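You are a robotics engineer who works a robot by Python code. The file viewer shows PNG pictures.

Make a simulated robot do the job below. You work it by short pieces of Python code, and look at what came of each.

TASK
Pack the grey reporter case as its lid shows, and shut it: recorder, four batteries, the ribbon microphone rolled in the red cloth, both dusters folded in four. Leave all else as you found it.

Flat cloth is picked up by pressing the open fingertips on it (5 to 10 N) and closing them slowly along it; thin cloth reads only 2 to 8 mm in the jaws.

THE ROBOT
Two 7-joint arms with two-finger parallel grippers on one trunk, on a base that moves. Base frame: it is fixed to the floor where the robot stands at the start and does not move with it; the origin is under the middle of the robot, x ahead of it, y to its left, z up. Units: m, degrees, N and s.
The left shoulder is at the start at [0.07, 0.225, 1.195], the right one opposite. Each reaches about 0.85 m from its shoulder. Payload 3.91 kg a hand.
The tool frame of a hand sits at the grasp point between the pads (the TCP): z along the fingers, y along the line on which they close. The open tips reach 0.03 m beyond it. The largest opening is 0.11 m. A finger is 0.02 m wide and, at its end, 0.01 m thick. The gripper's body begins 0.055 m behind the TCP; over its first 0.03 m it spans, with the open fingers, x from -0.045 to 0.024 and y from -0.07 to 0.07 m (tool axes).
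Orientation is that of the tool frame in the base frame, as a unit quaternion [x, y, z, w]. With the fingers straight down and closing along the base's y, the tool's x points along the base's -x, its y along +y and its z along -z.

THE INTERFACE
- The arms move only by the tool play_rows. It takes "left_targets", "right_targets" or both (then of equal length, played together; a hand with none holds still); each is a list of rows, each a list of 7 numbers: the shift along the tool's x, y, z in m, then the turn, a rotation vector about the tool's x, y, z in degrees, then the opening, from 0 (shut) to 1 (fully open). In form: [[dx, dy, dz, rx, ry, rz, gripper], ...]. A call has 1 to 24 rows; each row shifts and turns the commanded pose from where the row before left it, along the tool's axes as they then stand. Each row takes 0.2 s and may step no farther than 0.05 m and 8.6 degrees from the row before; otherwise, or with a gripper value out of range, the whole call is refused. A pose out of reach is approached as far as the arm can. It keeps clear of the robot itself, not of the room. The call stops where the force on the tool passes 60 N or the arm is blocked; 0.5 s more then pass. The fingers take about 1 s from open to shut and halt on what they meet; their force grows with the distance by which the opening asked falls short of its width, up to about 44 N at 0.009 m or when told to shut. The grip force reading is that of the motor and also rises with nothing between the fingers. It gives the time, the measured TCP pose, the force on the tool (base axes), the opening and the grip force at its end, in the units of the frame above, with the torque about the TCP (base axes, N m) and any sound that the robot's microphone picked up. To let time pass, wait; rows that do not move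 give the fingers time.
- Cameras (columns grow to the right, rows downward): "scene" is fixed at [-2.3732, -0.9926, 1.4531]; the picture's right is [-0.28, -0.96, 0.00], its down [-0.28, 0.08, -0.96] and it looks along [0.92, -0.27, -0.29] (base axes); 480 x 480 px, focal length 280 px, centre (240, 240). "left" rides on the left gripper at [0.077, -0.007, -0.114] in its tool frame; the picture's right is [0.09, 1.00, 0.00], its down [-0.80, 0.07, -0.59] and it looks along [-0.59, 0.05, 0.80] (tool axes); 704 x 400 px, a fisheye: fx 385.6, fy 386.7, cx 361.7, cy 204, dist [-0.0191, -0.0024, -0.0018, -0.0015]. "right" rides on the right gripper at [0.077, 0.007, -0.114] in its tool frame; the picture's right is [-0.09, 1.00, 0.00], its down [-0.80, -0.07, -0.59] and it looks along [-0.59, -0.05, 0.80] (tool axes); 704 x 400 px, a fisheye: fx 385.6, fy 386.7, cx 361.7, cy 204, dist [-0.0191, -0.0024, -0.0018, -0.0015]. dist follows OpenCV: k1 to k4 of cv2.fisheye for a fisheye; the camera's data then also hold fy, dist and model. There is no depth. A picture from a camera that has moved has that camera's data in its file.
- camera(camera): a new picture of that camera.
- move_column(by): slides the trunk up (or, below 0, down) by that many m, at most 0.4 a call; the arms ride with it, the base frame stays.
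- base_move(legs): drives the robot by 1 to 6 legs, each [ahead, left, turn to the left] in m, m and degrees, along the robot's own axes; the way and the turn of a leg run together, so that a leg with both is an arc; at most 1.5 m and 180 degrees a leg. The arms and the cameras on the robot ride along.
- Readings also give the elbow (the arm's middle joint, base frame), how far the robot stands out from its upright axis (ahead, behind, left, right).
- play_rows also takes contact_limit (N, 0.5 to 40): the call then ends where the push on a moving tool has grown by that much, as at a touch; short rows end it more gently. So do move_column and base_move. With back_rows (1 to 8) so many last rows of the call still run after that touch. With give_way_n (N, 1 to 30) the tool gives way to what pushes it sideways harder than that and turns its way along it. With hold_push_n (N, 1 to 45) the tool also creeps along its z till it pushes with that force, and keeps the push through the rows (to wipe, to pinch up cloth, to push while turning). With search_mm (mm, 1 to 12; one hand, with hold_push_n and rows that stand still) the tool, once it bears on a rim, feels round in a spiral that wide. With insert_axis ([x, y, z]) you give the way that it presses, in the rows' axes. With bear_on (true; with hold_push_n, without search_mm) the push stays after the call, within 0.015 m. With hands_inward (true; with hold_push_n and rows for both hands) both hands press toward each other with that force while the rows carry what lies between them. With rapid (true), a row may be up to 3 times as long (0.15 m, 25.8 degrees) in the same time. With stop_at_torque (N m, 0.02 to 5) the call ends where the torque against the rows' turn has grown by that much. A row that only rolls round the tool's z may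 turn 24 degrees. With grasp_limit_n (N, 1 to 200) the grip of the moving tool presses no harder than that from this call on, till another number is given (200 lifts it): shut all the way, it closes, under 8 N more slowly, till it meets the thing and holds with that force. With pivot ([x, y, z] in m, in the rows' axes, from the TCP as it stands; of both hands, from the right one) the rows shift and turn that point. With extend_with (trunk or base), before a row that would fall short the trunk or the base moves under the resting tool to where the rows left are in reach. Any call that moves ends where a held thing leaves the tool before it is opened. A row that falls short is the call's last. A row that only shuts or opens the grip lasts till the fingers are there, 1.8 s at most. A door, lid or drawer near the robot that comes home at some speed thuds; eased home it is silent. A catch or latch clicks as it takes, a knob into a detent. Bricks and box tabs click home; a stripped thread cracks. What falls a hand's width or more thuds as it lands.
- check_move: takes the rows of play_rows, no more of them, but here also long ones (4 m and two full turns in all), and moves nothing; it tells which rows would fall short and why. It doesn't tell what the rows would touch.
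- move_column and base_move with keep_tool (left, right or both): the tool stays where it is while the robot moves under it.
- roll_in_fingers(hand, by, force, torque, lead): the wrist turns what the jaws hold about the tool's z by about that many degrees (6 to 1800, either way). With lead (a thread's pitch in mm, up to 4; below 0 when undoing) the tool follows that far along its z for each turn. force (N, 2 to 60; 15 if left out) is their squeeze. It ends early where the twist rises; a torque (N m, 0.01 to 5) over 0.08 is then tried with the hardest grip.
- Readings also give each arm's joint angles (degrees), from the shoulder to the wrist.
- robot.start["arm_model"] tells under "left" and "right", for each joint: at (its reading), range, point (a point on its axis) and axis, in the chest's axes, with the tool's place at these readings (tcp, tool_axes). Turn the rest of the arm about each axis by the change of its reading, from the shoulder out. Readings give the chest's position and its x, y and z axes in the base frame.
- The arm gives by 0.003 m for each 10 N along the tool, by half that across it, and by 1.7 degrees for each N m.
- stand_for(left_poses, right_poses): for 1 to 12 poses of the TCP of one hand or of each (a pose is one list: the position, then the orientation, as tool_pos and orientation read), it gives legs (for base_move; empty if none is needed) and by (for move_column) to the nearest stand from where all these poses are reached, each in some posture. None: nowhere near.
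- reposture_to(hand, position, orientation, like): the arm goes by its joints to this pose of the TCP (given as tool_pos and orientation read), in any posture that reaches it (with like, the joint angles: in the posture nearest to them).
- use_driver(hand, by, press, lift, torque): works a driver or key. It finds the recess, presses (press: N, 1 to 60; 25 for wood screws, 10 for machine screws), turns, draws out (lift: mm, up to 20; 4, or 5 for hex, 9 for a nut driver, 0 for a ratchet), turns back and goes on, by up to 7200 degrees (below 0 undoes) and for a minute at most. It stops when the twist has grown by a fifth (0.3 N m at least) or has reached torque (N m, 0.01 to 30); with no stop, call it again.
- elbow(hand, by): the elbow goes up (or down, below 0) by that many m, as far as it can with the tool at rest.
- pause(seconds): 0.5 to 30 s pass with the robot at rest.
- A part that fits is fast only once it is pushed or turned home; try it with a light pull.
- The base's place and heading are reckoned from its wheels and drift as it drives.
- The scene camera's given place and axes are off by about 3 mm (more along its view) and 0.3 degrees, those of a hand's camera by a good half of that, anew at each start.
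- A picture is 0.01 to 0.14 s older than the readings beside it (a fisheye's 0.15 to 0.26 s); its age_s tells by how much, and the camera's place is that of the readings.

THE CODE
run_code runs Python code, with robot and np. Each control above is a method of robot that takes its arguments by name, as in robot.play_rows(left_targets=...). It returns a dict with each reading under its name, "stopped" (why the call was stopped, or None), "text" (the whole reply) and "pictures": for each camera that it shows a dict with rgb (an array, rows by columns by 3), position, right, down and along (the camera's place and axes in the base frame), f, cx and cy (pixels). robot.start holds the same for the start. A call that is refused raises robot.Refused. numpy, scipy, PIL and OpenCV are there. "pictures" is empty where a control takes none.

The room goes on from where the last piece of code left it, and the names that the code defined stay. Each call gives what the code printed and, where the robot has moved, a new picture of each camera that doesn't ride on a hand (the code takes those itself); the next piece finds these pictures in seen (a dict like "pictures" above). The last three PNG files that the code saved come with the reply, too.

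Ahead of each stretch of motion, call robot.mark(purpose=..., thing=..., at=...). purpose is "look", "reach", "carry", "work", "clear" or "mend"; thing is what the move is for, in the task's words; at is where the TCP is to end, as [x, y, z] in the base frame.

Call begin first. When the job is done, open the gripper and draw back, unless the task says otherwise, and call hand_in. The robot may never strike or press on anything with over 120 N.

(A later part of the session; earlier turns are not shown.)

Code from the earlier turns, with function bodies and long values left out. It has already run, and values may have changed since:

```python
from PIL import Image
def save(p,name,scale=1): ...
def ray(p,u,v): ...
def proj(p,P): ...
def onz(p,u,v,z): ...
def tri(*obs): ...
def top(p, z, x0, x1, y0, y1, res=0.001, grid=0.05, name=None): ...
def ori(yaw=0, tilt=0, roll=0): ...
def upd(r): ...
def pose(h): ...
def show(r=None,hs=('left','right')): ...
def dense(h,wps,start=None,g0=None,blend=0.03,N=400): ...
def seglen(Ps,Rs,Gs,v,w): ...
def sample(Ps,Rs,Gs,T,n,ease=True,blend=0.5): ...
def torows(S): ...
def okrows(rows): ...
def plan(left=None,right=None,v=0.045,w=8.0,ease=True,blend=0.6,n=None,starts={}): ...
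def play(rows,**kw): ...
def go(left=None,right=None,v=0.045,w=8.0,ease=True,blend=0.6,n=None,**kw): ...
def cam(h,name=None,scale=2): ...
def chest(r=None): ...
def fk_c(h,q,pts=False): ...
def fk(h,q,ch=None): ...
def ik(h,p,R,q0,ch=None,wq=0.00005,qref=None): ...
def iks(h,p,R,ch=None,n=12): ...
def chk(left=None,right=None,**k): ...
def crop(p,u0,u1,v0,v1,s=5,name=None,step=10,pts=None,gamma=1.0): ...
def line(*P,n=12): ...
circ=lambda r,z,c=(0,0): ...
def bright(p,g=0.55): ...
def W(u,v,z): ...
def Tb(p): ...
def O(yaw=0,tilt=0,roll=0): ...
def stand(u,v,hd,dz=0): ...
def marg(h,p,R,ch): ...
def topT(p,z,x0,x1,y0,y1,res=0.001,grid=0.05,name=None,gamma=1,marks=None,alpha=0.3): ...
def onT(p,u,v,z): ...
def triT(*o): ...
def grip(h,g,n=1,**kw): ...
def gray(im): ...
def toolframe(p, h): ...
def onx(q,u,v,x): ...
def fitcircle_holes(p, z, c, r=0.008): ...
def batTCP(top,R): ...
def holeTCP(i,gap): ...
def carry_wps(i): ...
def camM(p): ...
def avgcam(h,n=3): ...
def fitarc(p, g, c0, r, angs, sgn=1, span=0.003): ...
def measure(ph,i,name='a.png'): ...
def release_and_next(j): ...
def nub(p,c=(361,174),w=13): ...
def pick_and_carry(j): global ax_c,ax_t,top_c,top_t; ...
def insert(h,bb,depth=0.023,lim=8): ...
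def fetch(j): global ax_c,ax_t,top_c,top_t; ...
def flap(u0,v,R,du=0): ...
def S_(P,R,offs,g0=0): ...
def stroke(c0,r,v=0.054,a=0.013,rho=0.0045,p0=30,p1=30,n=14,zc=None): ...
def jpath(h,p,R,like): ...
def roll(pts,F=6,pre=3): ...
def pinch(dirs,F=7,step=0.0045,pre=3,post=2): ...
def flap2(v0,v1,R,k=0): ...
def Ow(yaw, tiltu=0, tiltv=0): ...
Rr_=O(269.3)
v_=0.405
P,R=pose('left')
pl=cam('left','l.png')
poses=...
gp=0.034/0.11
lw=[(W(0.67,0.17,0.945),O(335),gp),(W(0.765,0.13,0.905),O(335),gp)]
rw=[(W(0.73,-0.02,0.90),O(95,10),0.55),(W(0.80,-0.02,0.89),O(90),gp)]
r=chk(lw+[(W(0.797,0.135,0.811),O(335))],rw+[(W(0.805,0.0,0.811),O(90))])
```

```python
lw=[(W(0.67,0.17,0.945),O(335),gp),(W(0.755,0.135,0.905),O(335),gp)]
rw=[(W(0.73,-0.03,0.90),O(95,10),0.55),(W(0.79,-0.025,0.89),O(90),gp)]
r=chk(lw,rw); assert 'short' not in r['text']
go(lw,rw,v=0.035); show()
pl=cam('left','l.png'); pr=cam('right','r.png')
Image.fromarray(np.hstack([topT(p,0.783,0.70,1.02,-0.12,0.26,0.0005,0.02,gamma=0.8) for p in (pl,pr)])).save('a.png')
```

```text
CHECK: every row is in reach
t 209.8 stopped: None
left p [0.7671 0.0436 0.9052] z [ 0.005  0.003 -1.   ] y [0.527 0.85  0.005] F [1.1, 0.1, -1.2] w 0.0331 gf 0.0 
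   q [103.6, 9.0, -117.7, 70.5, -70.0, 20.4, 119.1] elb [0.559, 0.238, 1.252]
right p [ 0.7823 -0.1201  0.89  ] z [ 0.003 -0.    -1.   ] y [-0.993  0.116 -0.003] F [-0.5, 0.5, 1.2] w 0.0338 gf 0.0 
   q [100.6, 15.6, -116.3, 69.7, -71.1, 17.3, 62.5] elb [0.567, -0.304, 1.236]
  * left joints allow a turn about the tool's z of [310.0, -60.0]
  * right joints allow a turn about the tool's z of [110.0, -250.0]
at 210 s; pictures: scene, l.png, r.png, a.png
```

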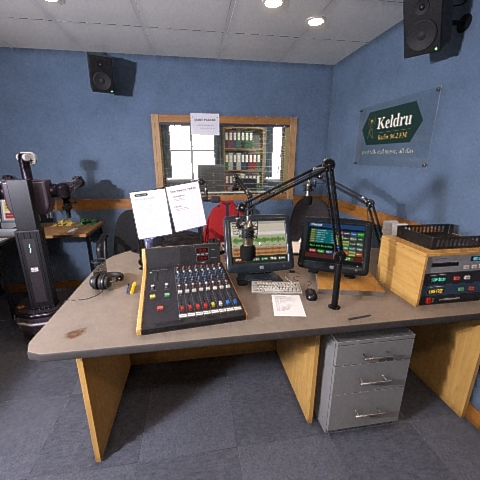

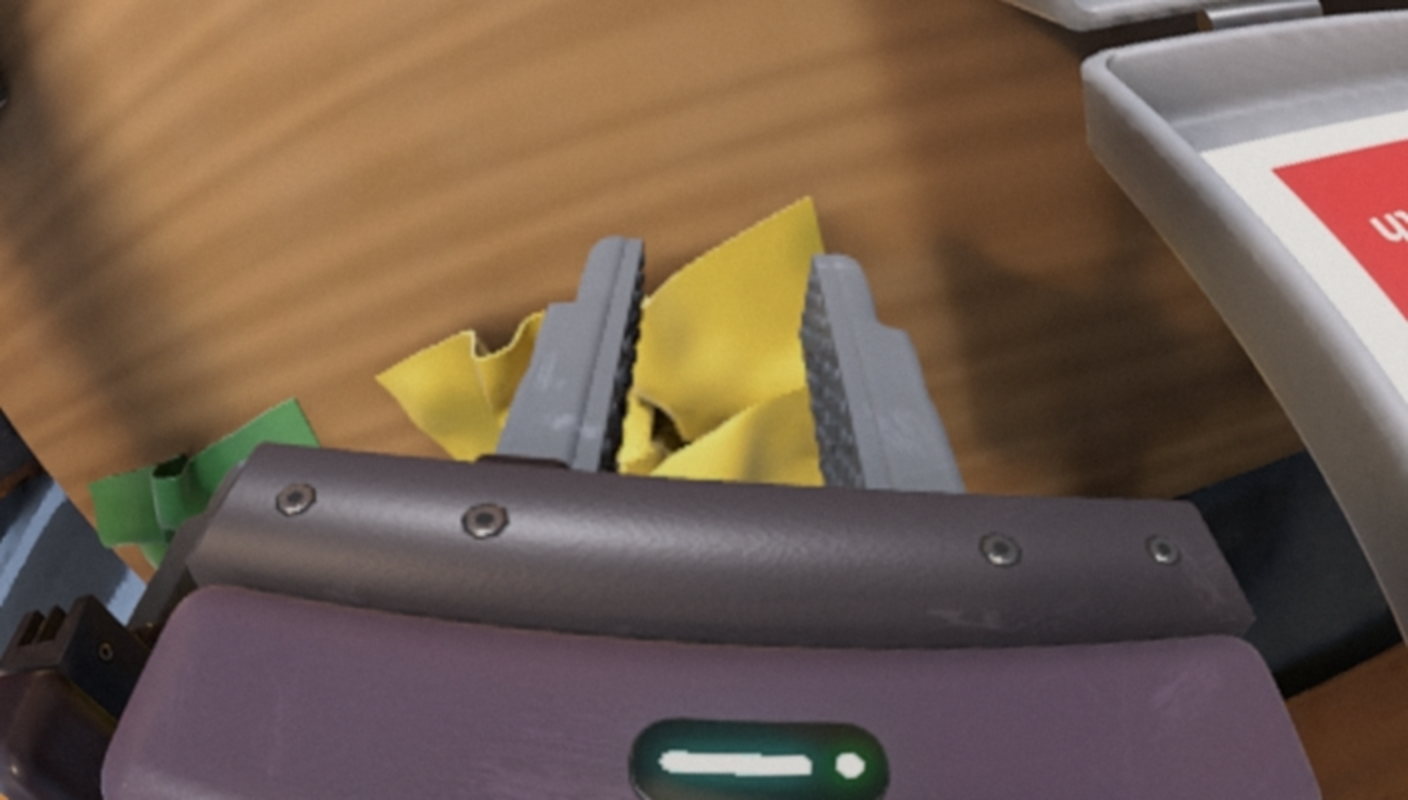

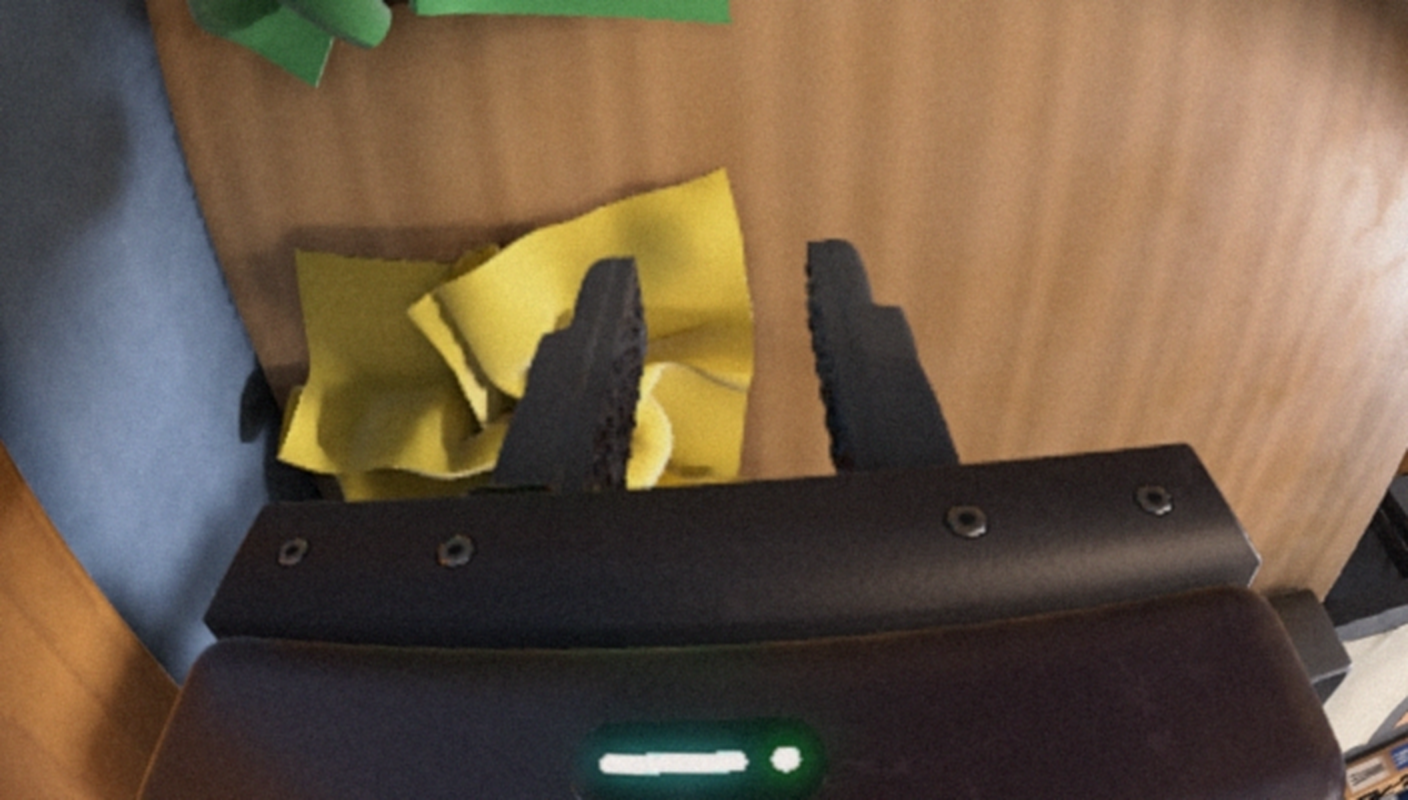

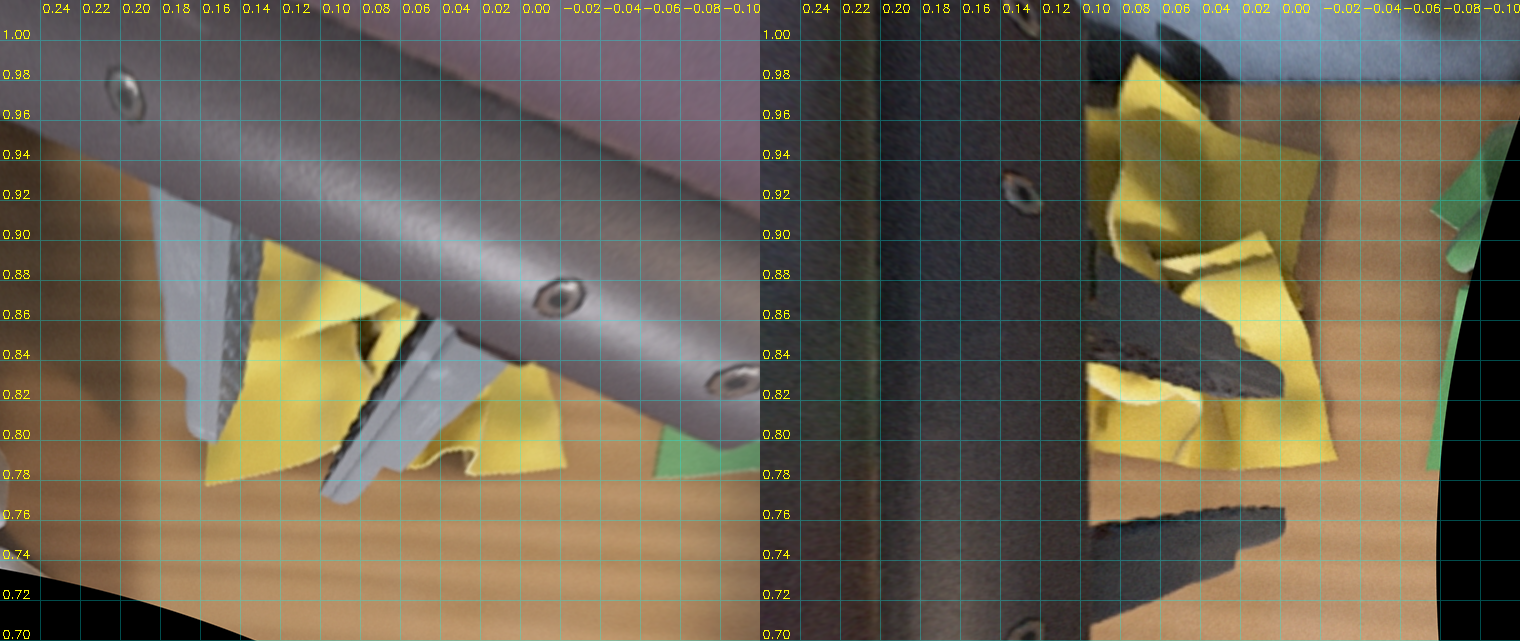

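```python
pyl,pyr=pl,pr
lw=[(W(0.80,0.130,0.85),O(335),gp),(W(0.803,0.130,0.8135),O(335),gp)]
rw=[(W(0.808,-0.008,0.85),O(90),gp),(W(0.810,-0.007,0.8135),O(90),gp)]
r=chk(lw,rw); assert 'short' not in r['text']
go(lw,rw,v=0.022); show()
pa=cam('left'); pb=cam('right')
robot.mark(purpose='work',thing='yellow duster, pinch two corners',at=list(W(0.803,0.13,0.811)))
pinch({'left':None,'right':None}); show(); print(Tb(pose('left')[0]),Tb(pose('right')[0]))
pl=cam('left'); pr=cam('right')
def quad(ps,name): Image.fromarray(np.vstack([np.hstack([p['rgb'] for p in ps[i:i+2]]) for i in range(0,len(ps),2)])).save(name)
quad([pa,pb,pl,pr],'a.png')
```

```text
CHECK: every row is in reach
t 212.3 stopped: None
left p [0.8117 0.0317 0.8132] z [-0.005 -0.003 -1.   ] y [ 0.527  0.85  -0.005] F [2.0, 0.2, 0.0] w 0.0331 gf 0.1 
   q [92.1, -5.5, -132.5, 44.7, -58.3, 30.6, 115.4] elb [0.565, 0.165, 1.19]
right p [ 0.8038 -0.1043  0.8126] z [-0.003  0.    -1.   ] y [-0.992  0.124  0.003] F [0.0, 0.0, 0.3] w 0.0338 gf 0.0 
   q [91.0, 6.4, -121.6, 53.7, -64.1, 18.7, 59.6] elb [0.576, -0.257, 1.188]
  * left joints allow a turn about the tool's z of [300.0, 0.0]
  * right joints allow a turn about the tool's z of [130.0, -10.0]
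t 235.4 stopped: None
left p [0.8119 0.0319 0.8116] z [-0.003  0.003 -1.   ] y [0.531 0.848 0.001] F [3.3, -0.1, 4.8] w 0.0024 gf 44.3 
   q [91.4, -6.0, -132.5, 43.3, -58.7, 30.4, 114.5] elb [0.565, 0.163, 1.186]
right p [ 0.8044 -0.1044  0.8115] z [ 0.  0. -1.] y [-0.992  0.124  0.   ] F [1.7, 0.6, 8.1] w 0.0029 gf 5.3 
   q [90.6, 6.0, -121.6, 52.6, -64.2, 18.8, 59.1] elb [0.576, -0.255, 1.185]
  * left_mean force [2.23, 0.43, 7.0]
  * right_mean force [1.51, 0.11, 6.86]
  * left joints allow a turn about the tool's z of [300.0, 0.0]
  * right joints allow a turn about the tool's z of [130.0, 0.0]
[0.80218732 0.12920806 0.8116    ] [ 0.81111629 -0.00700579  0.8115    ]
at 235 s; pictures: scene, a.png
```

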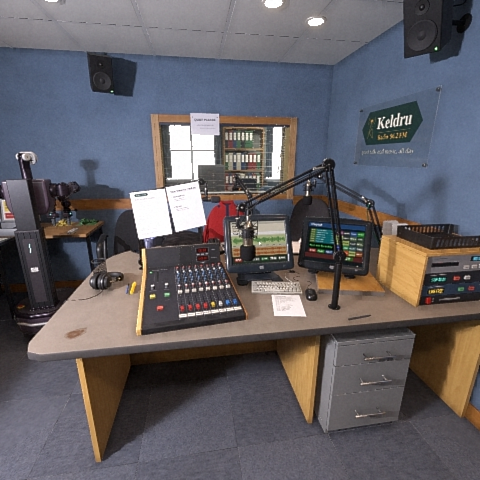

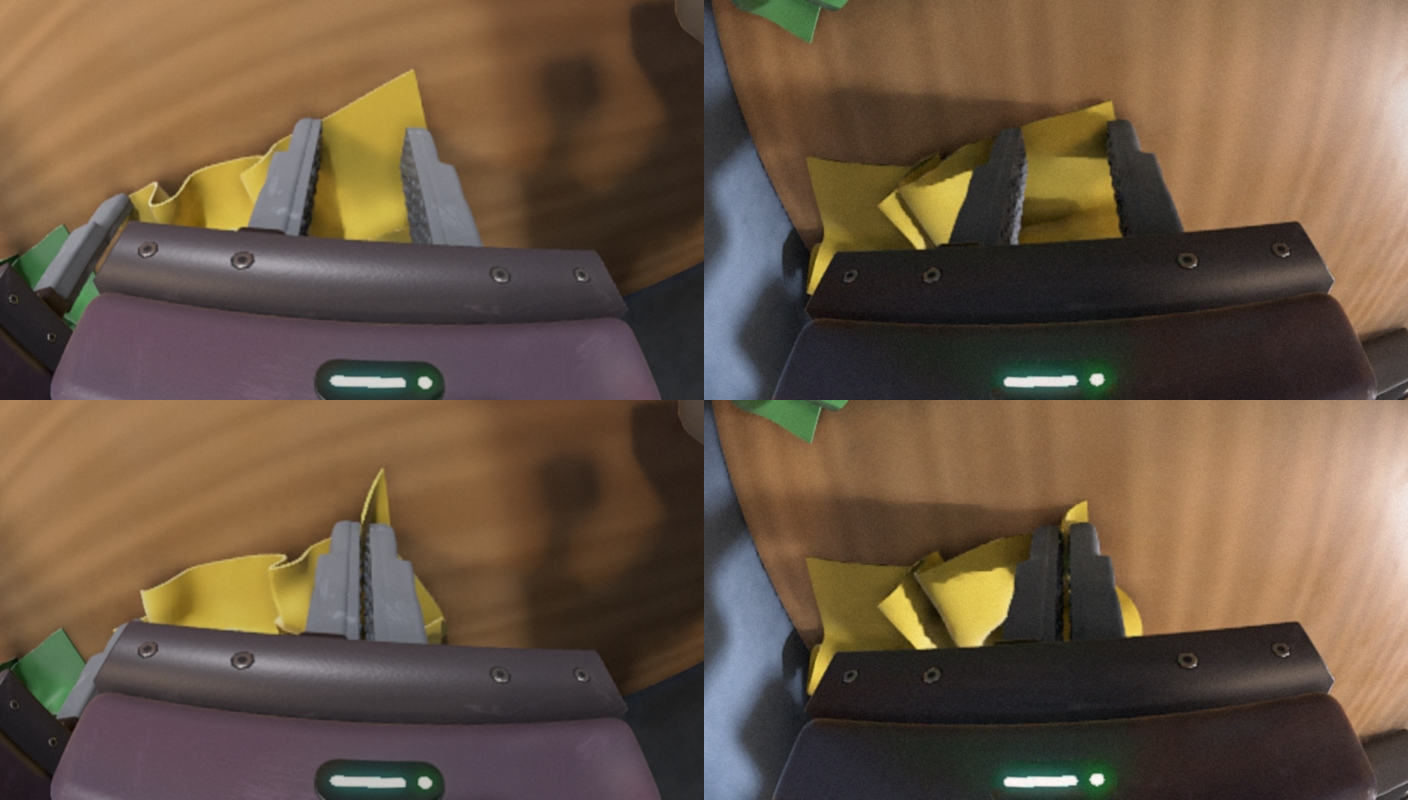

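```python
lw=[(W(0.79,0.130,0.85),O(335),0),(W(0.72,0.135,0.98),O(333),0),(W(0.62,0.14,1.10),O(330),0)]
rw=[(W(0.797,-0.012,0.85),O(90),0),(W(0.725,-0.03,0.98),O(90),0),(W(0.62,-0.04,1.10),O(90),0)]
r=chk(lw,rw); assert 'short' not in r['text']
robot.mark(purpose='work',thing='yellow duster, lift and open it',at=list(lw[-1][0]))
go(lw,rw,v=0.03); show()
pl=cam('left','l.png'); pr=cam('right','r.png')
def scn(name='s.png',box=(20,120,150,250)):
    p=robot.camera(camera='scene')['pictures']['scene']; crop(p,*box,8,name,gamma=0.8); return p
sc=scn()
```

```text
CHECK: every row is in reach
t 239.2 stopped: None
left p [0.6319 0.0653 1.0968] z [ 0.003 -0.005 -1.   ] y [ 0.599  0.8   -0.003] F [1.5, -0.3, -1.6] w 0.0024 gf 44.0 
   q [139.1, 23.6, -116.4, 108.0, -71.7, 40.5, 132.7] elb [0.456, 0.311, 1.398]
right p [ 0.6098 -0.1135  1.0964] z [-0.001  0.001 -1.   ] y [-0.992  0.124  0.001] F [-0.6, -0.2, -0.6] w 0.0029 gf 5.0 
   q [142.0, 28.2, -116.5, 114.9, -71.4, 40.7, 91.0] elb [0.453, -0.369, 1.4]
  * left joints allow a turn about the tool's z of [320.0, -40.0]
  * right joints allow a turn about the tool's z of [80.0, -270.0]
at 240 s; pictures: scene, l.png, r.png, s.png
```

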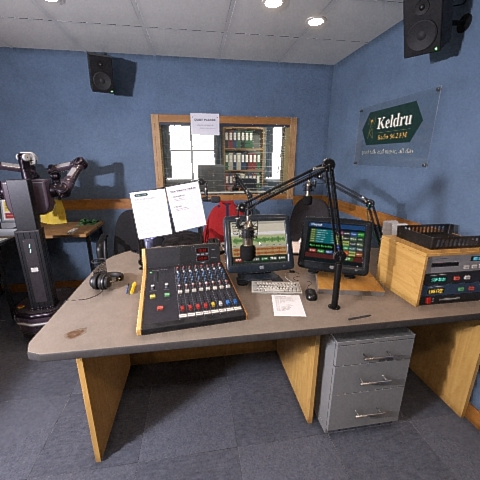

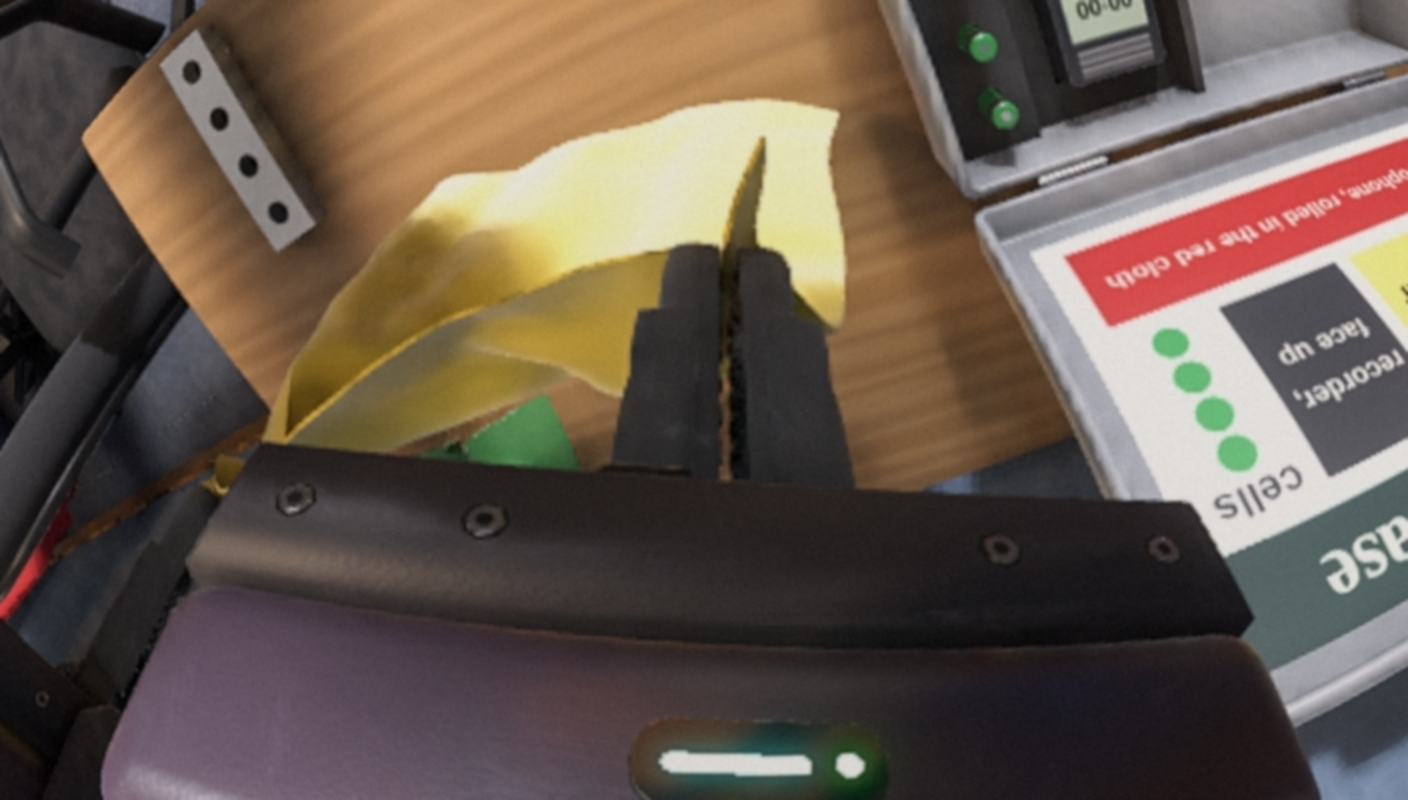

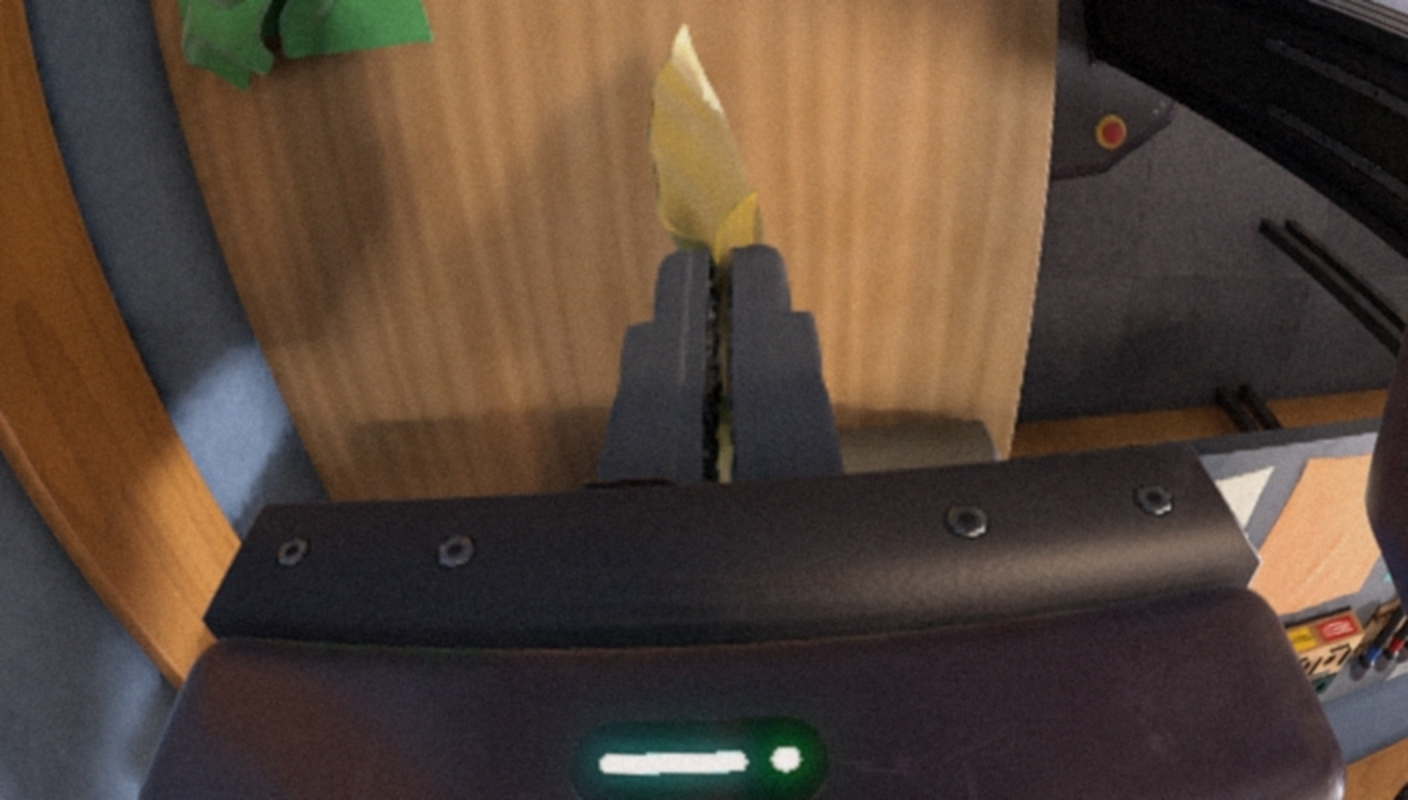

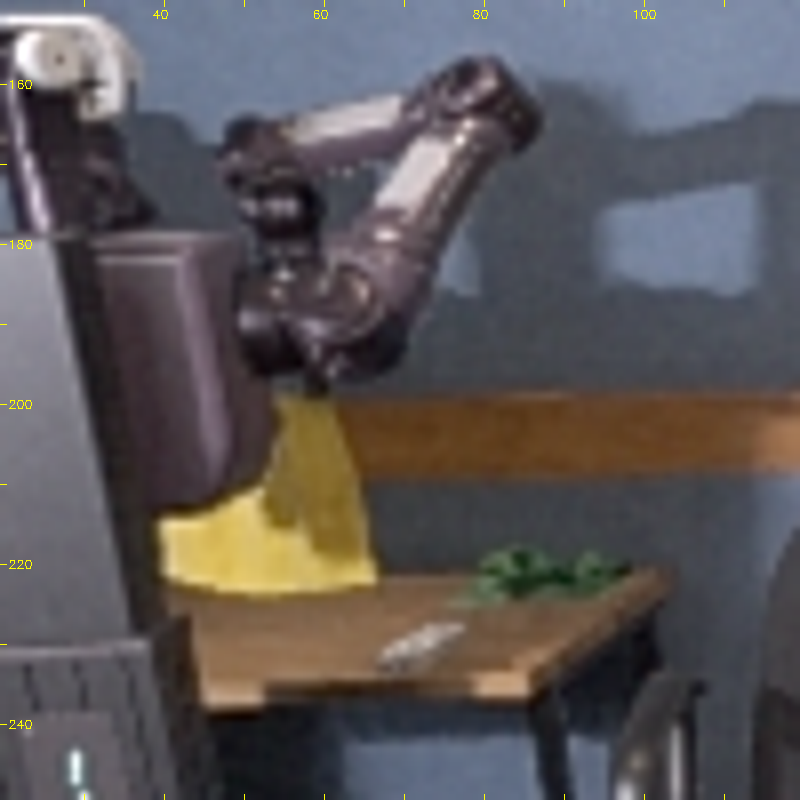

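```python
Pl,Pr=pose('left')[0],pose('right')[0]
tl_,tr_=Pl-[0,0,0.03],Pr-[0,0,0.03]
print('BR',triT((pr,342,12),(pl,222,89)))
print('BR scene',triT((pr,342,12),(sc,66.5,222.5)))
print('BL scene',triT((pl,419,56),(sc,39.5,221.5)))
s=np.linspace(0,1,20)[:,None]
crop(pl,90,450,30,260,4,'a.png',pts=[tl_+(tr_-tl_)*s]+[tl_+(tr_-tl_)*s-4*d*s*(1-s)*np.array([0,0,1]) for d in (0.02,0.04)])
```

```text
BR (array([ 0.6275, -0.0575,  0.7525]), [0.0128, 0.0128])
BR scene (array([ 0.6304, -0.057 ,  0.842 ]), [0.0115, 0.0115])
BL scene (array([0.6498, 0.1894, 0.8585]), [0.0085, 0.0085])
at 240 s; pictures: a.png
```

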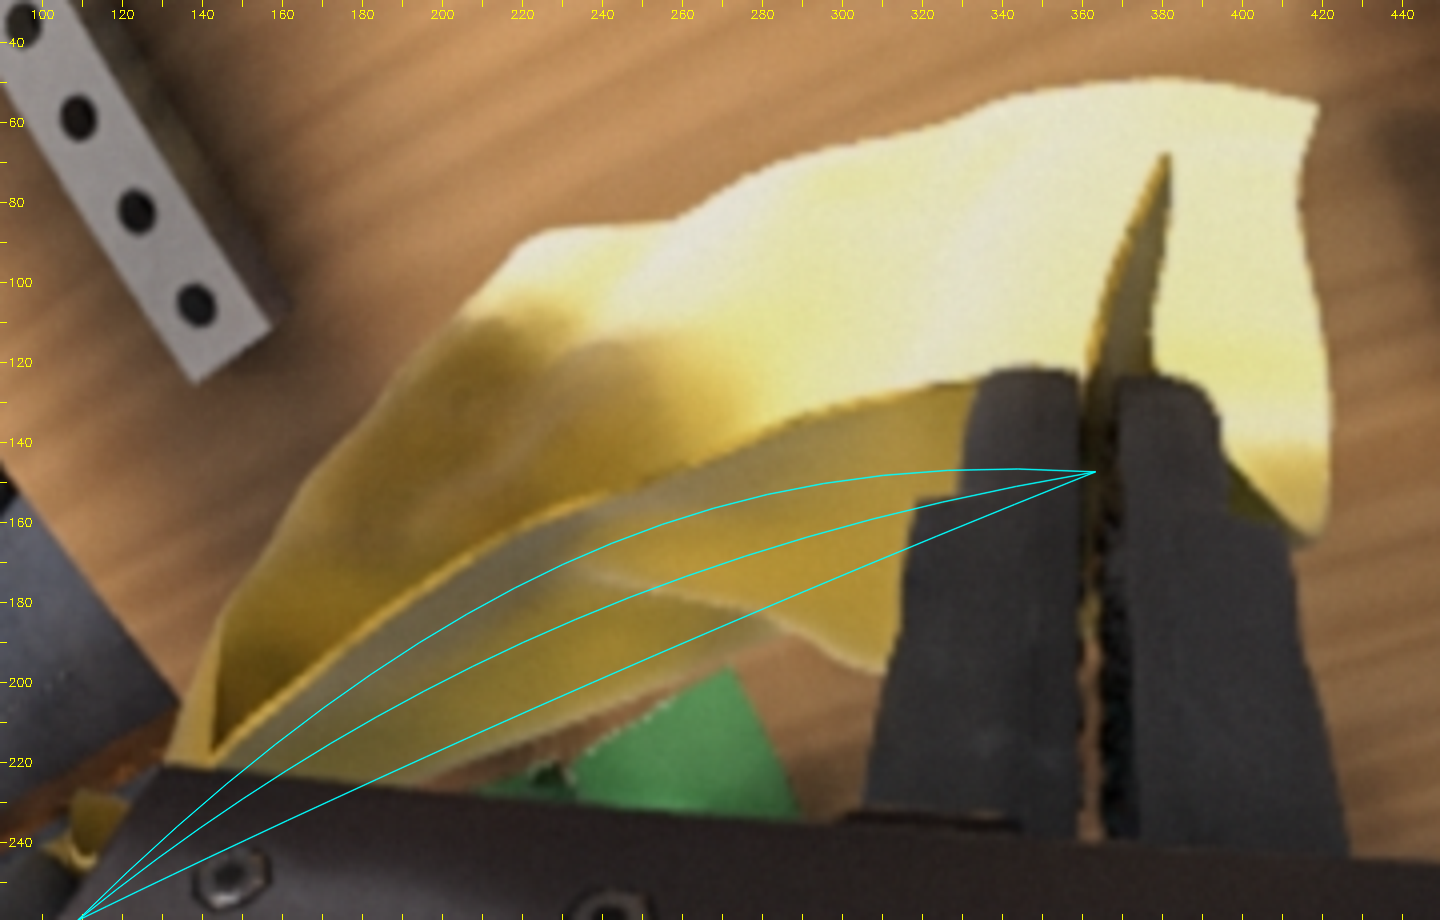

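```python
prof=[(0.53,1.085),(0.492,1.06),(0.492,1.04),(0.522,1.012),(0.70,0.852)]
lw=[(W(u,0.135,z),O(330),0) for u,z in prof]; rw=[(W(u,-0.055,z),O(90),0) for u,z in prof]
r=chk(lw,rw); assert 'short' not in r['text']
robot.mark(purpose='work',thing='yellow duster, lay it out',at=list(lw[-1][0]))
go(lw,rw,v=0.02); show()
pl=cam('left','l.png'); pr=cam('right','r.png')
Image.fromarray(np.hstack([topT(p,0.783,0.44,0.78,-0.14,0.24,0.0005,0.02,gamma=0.9) for p in (pl,pr)])).save('a.png')
```

```text
CHECK: every row is in reach
t 245.9 stopped: None
left p [0.7106 0.05   0.8513] z [-0.005 -0.003 -1.   ] y [ 0.599  0.8   -0.005] F [1.1, 0.5, 0.3] w 0.0024 gf 44.1 
   q [105.6, 11.9, -127.4, 86.5, -56.5, 17.2, 126.9] elb [0.555, 0.255, 1.259]
right p [ 0.6872 -0.1391  0.8524] z [-0.    -0.003 -1.   ] y [-0.993  0.116 -0.   ] F [-0.3, 0.8, 0.5] w 0.0029 gf 4.9 
   q [107.1, 24.3, -127.5, 97.9, -58.2, 11.2, 79.3] elb [0.549, -0.35, 1.262]
  * left joints allow a turn about the tool's z of [310.0, -60.0]
  * right joints allow a turn about the tool's z of [100.0, -260.0]
at 246 s; pictures: scene, l.png, r.png, a.png
```

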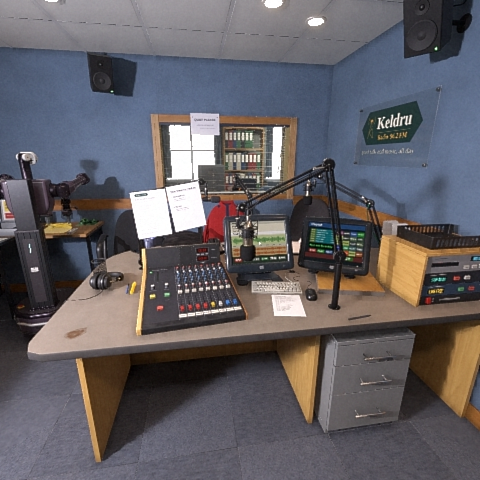

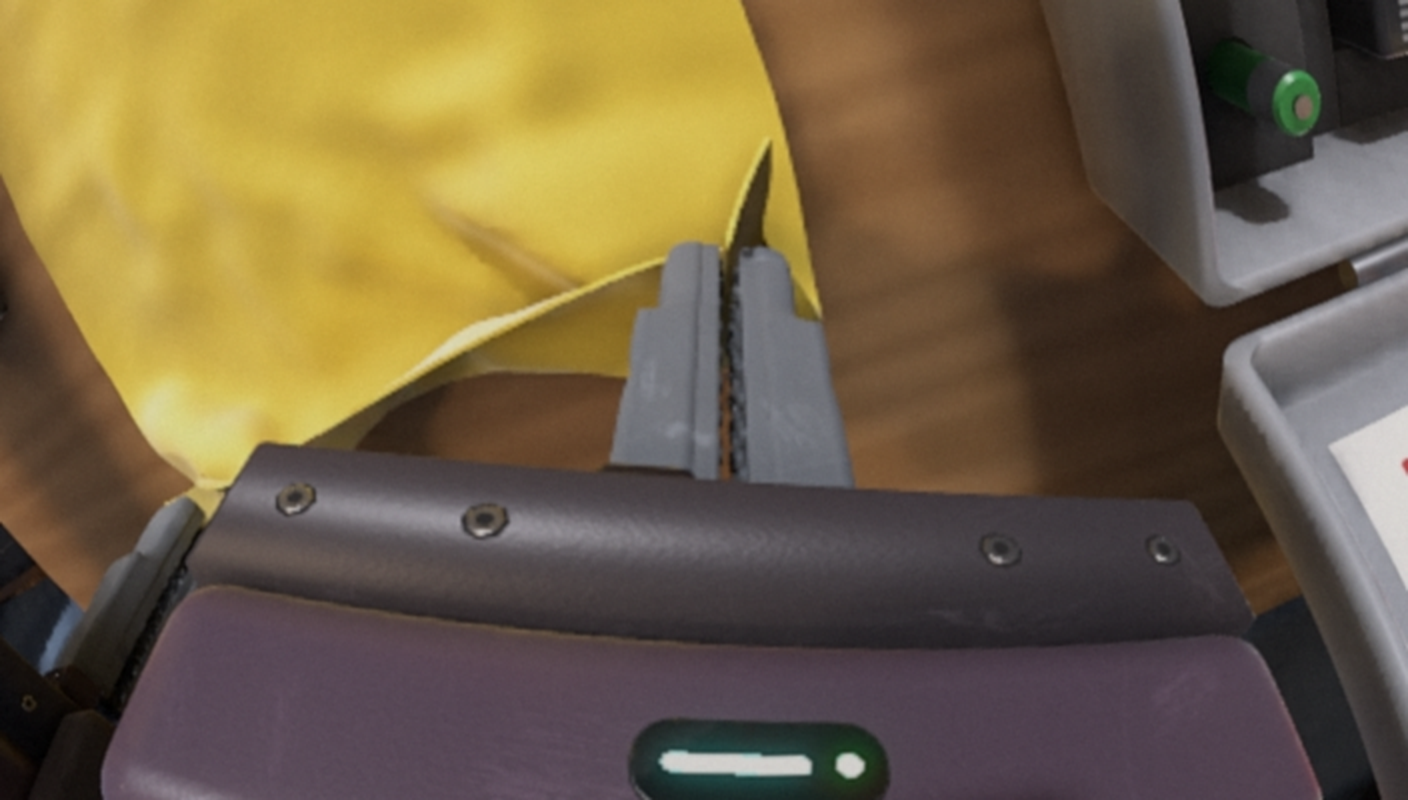

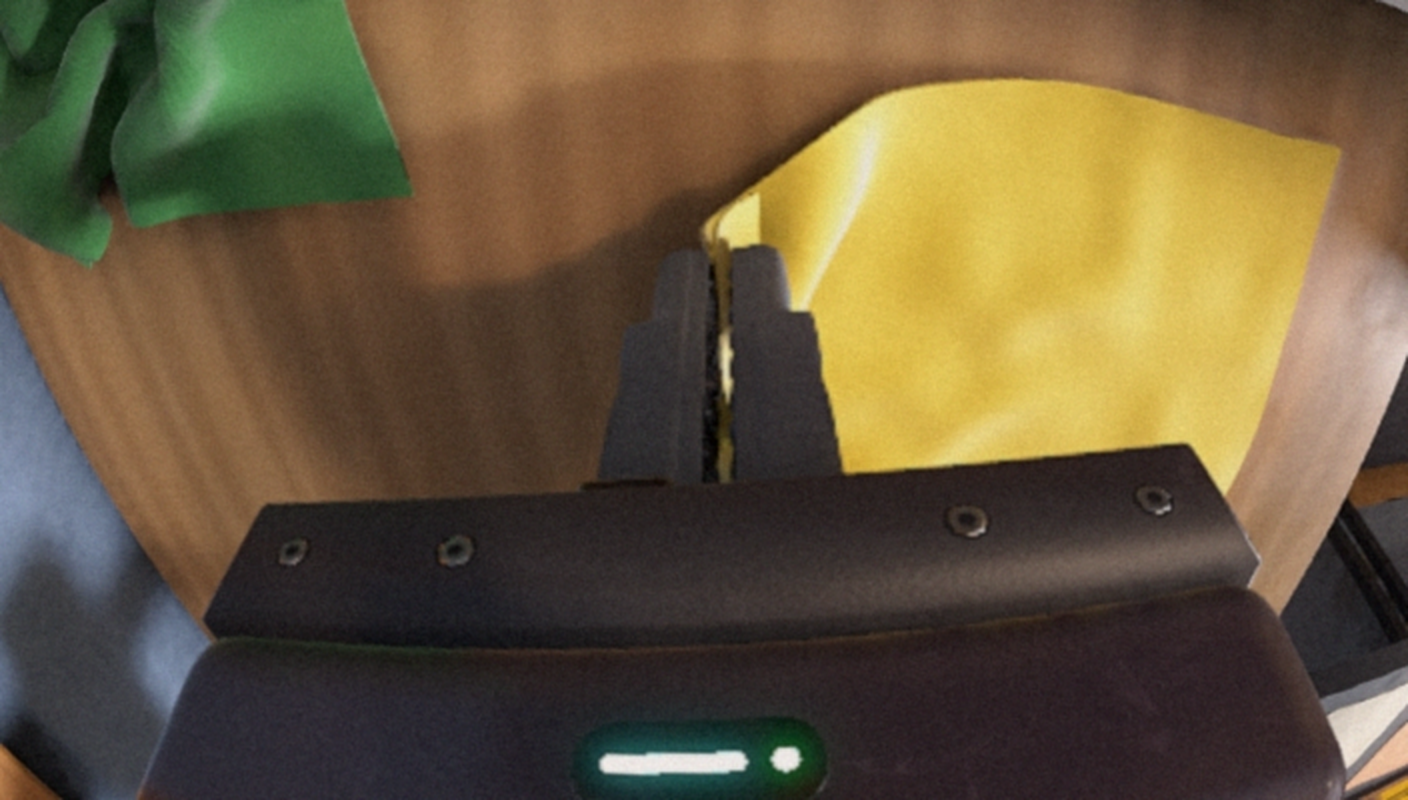

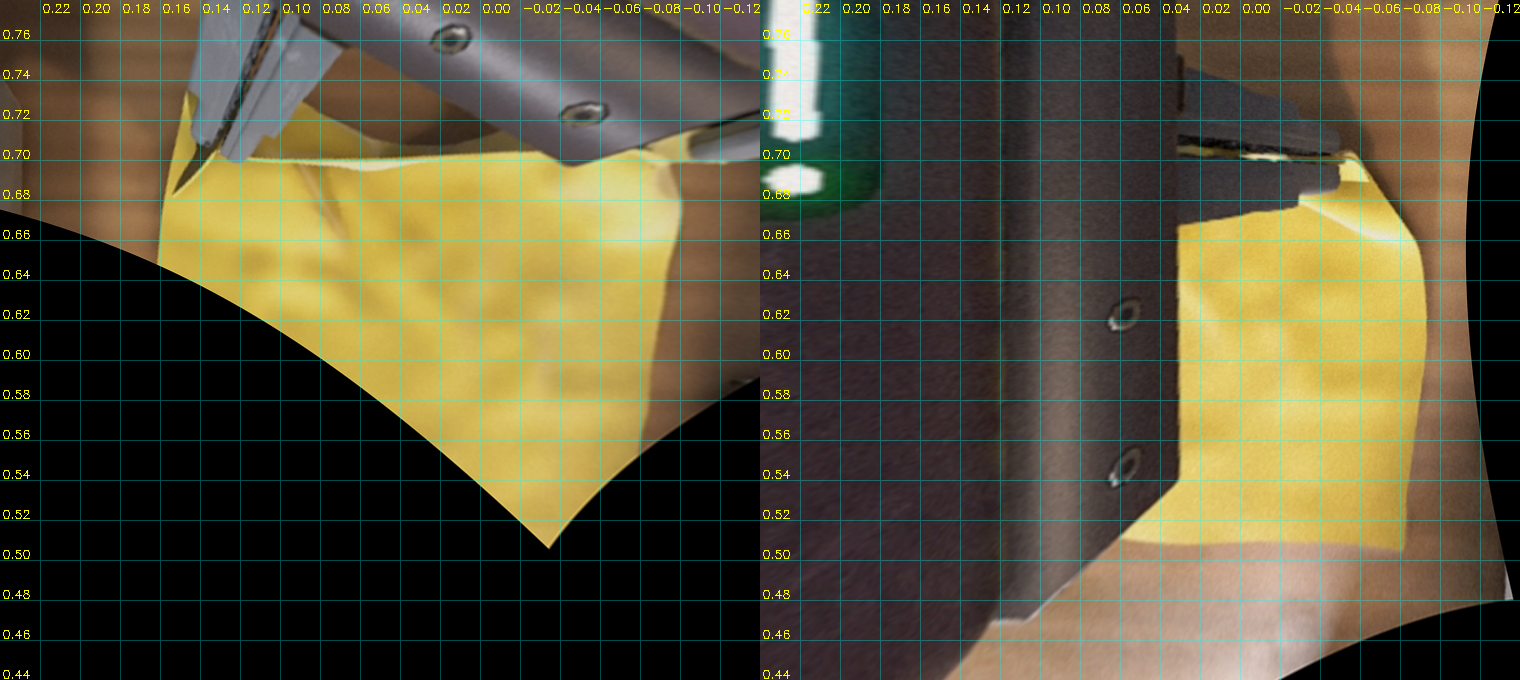

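```python
prof=[(0.0,0.66,0.868),(0.5,0.60,0.862),(0.9,0.555,0.838),(1,0.542,0.819)]
lw=[(W(u-0.010*k,0.135-0.006*k,z),O(332),0) for k,u,z in prof]; rw=[(W(u,-0.055-0.008*k,z),O(90),0) for k,u,z in prof]
r=chk(lw,rw); assert 'short' not in r['text']
robot.mark(purpose='work',thing='yellow duster, first fold',at=list(lw[-1][0]))
go(lw,rw,v=0.018); show()
pl=cam('left','l.png'); pr=cam('right','r.png')
Image.fromarray(np.hstack([topT(p,0.783,0.44,0.70,-0.14,0.24,0.0005,0.02,gamma=0.9) for p in (pl,pr)])).save('a.png')
```

```text
CHECK: every row is in reach
t 249.3 stopped: None
left p [0.5437 0.0643 0.8186] z [-0.001  0.004 -1.   ] y [0.574 0.819 0.003] F [0.5, 0.0, 0.9] w 0.0024 gf 44.0 
   q [101.1, 22.0, -124.6, 119.2, -58.7, -5.2, 146.5] elb [0.546, 0.306, 1.235]
right p [ 0.531  -0.1274  0.8191] z [ 0.003 -0.    -1.   ] y [-0.993  0.116 -0.003] F [0.3, -0.3, 0.3] w 0.0029 gf 4.5 
   q [102.4, 27.8, -127.4, 124.8, -57.7, -8.1, 98.7] elb [0.547, -0.367, 1.239]
  * left joints allow a turn about the tool's z of [330.0, -30.0]
  * right joints allow a turn about the tool's z of [80.0, -280.0]
at 249 s; pictures: scene, l.png, r.png, a.png
```

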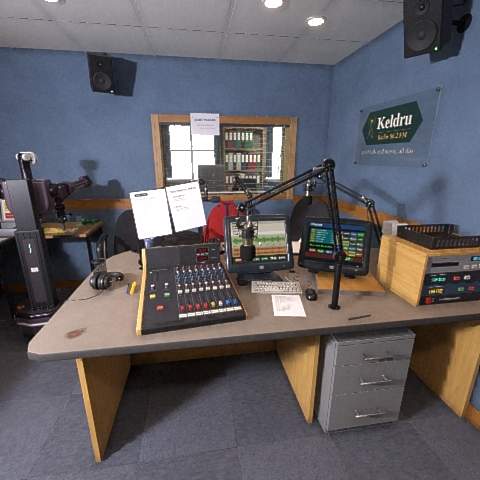

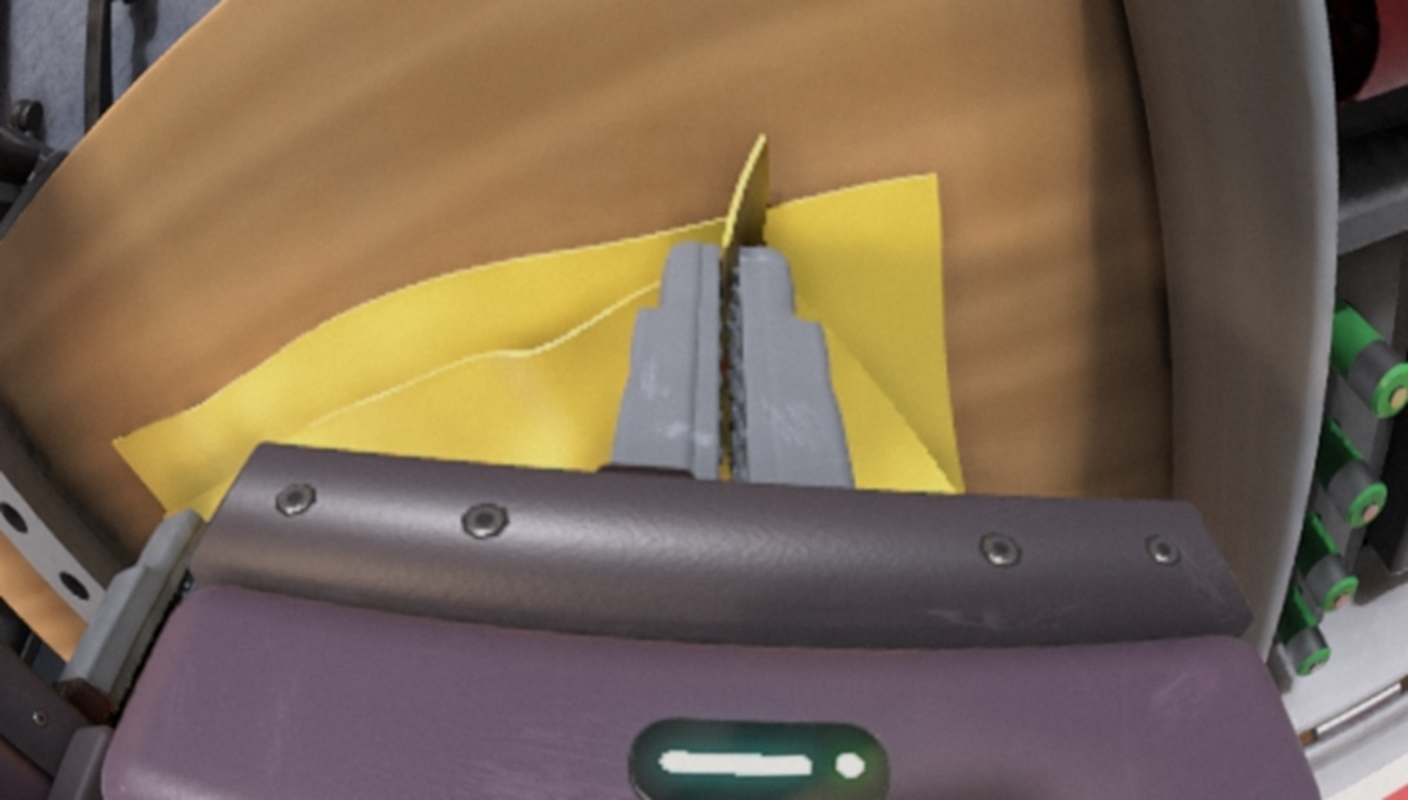

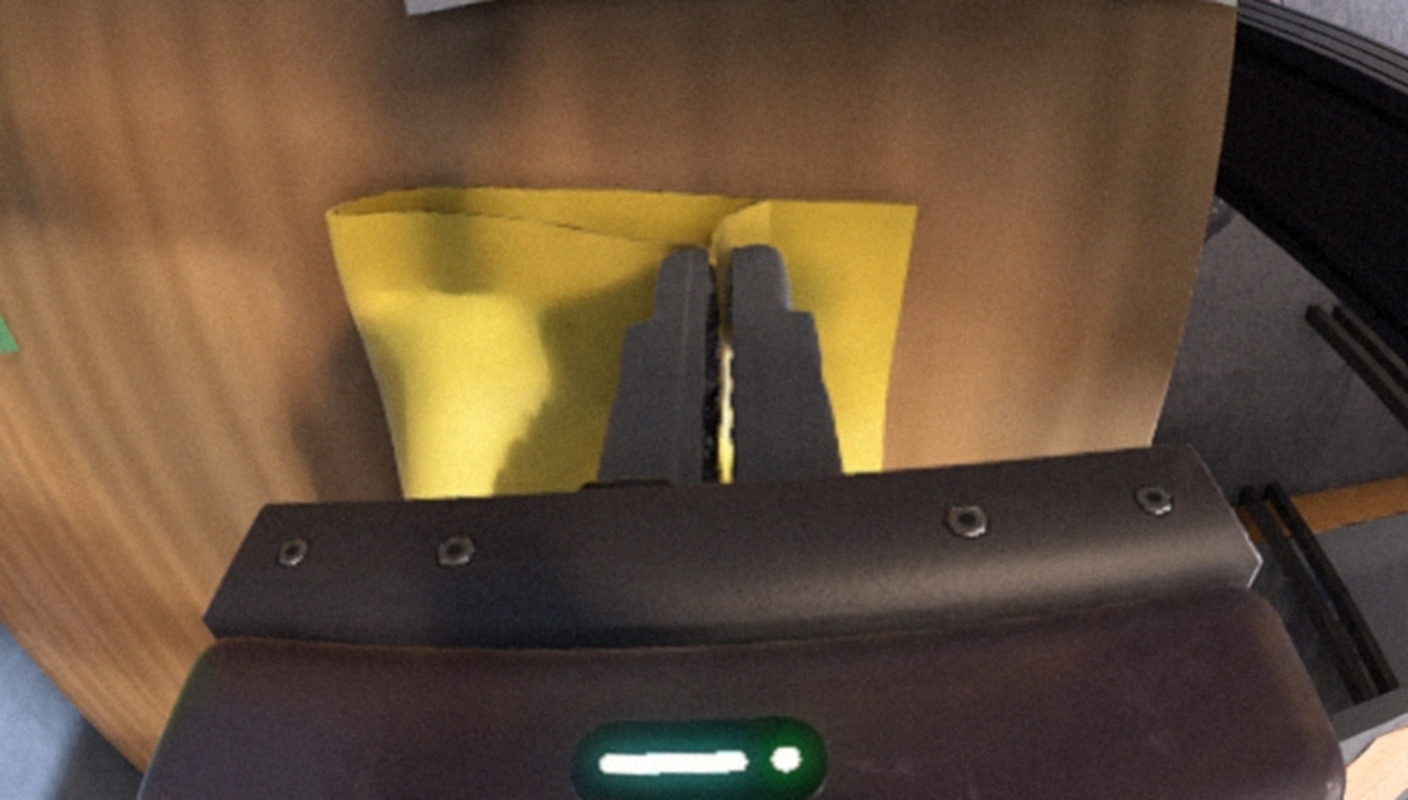

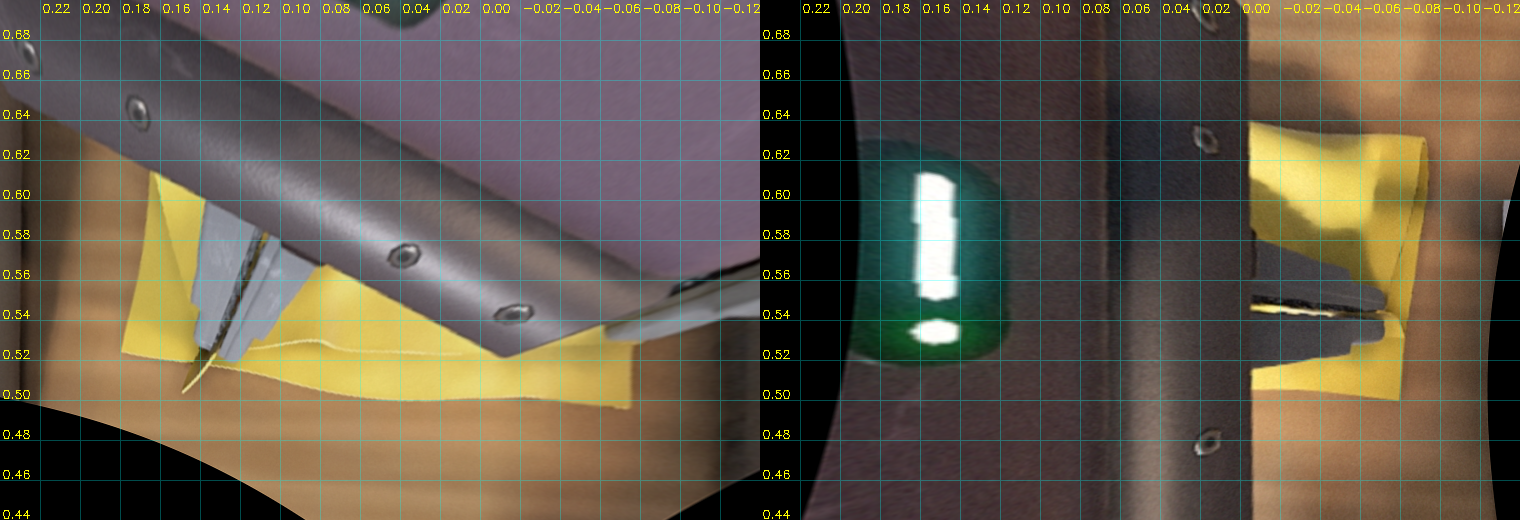

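```python
robot.mark(purpose='clear',thing='yellow duster',at=list(W(0.53,0.13,0.87)))
def rel_rows(h,d,gs=(0.12,0.24,0.33,0.33)):
    P,R=pose(h); n=len(gs)
    return [(P,R,0)]+[(P+d*(i+1)/n,R,g) for i,g in enumerate(gs)]
Sl=rel_rows('left',W(0.005,0.010,0.001)); Sr=rel_rows('right',W(-0.010,0.005,0.001))
for S in (Sl,Sr):
    P,R,g=S[-1]; S+= [(P+[0,0,z],R,g) for z in (0.008,0.022,0.04)]
play({'left':torows(Sl),'right':torows(Sr)}); show()
pl=cam('left','l.png'); pr=cam('right','r.png')
Image.fromarray(np.hstack([topT(p,0.784,0.44,0.70,-0.14,0.24,0.0005,0.02,gamma=0.9) for p in (pl,pr)])).save('a.png')
rw=[(W(0.55,-0.14,0.90),O(90,10)),(W(0.575,-0.19,0.92),O(90,20)),(W(0.575,-0.19,0.92),O(90,20)),(W(0.575,-0.19,0.92),O(90,20))]
chk([(W(0.55,0.09,0.88),O(345)),(W(0.575,0.045,0.87),O(354)),(W(0.575,0.045,0.813),O(354)),(W(0.59,0.08,0.98),O(354))],rw)
```

```text
t 251.2 stopped: None
left p [0.5491 0.0739 0.8598] z [ 0.001  0.002 -1.   ] y [0.574 0.819 0.002] F [0.2, 0.8, -0.7] w 0.0365 gf 0.1 
   q [105.2, 26.9, -120.1, 123.0, -63.5, -1.0, 146.3] elb [0.533, 0.329, 1.254]
right p [ 0.5219 -0.1211  0.8609] z [ 0.     0.003 -1.   ] y [-0.993  0.116  0.   ] F [0.2, -1.0, 0.6] w 0.036 gf 0.1 
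   q [108.1, 28.5, -123.5, 130.0, -61.1, -3.0, 103.8] elb [0.54, -0.37, 1.266]
  * left joints allow a turn about the tool's z of [330.0, -30.0]
  * right joints allow a turn about the tool's z of [70.0, -280.0]
CHECK: every row is in reach
at 251 s; pictures: scene, l.png, r.png, a.png
```

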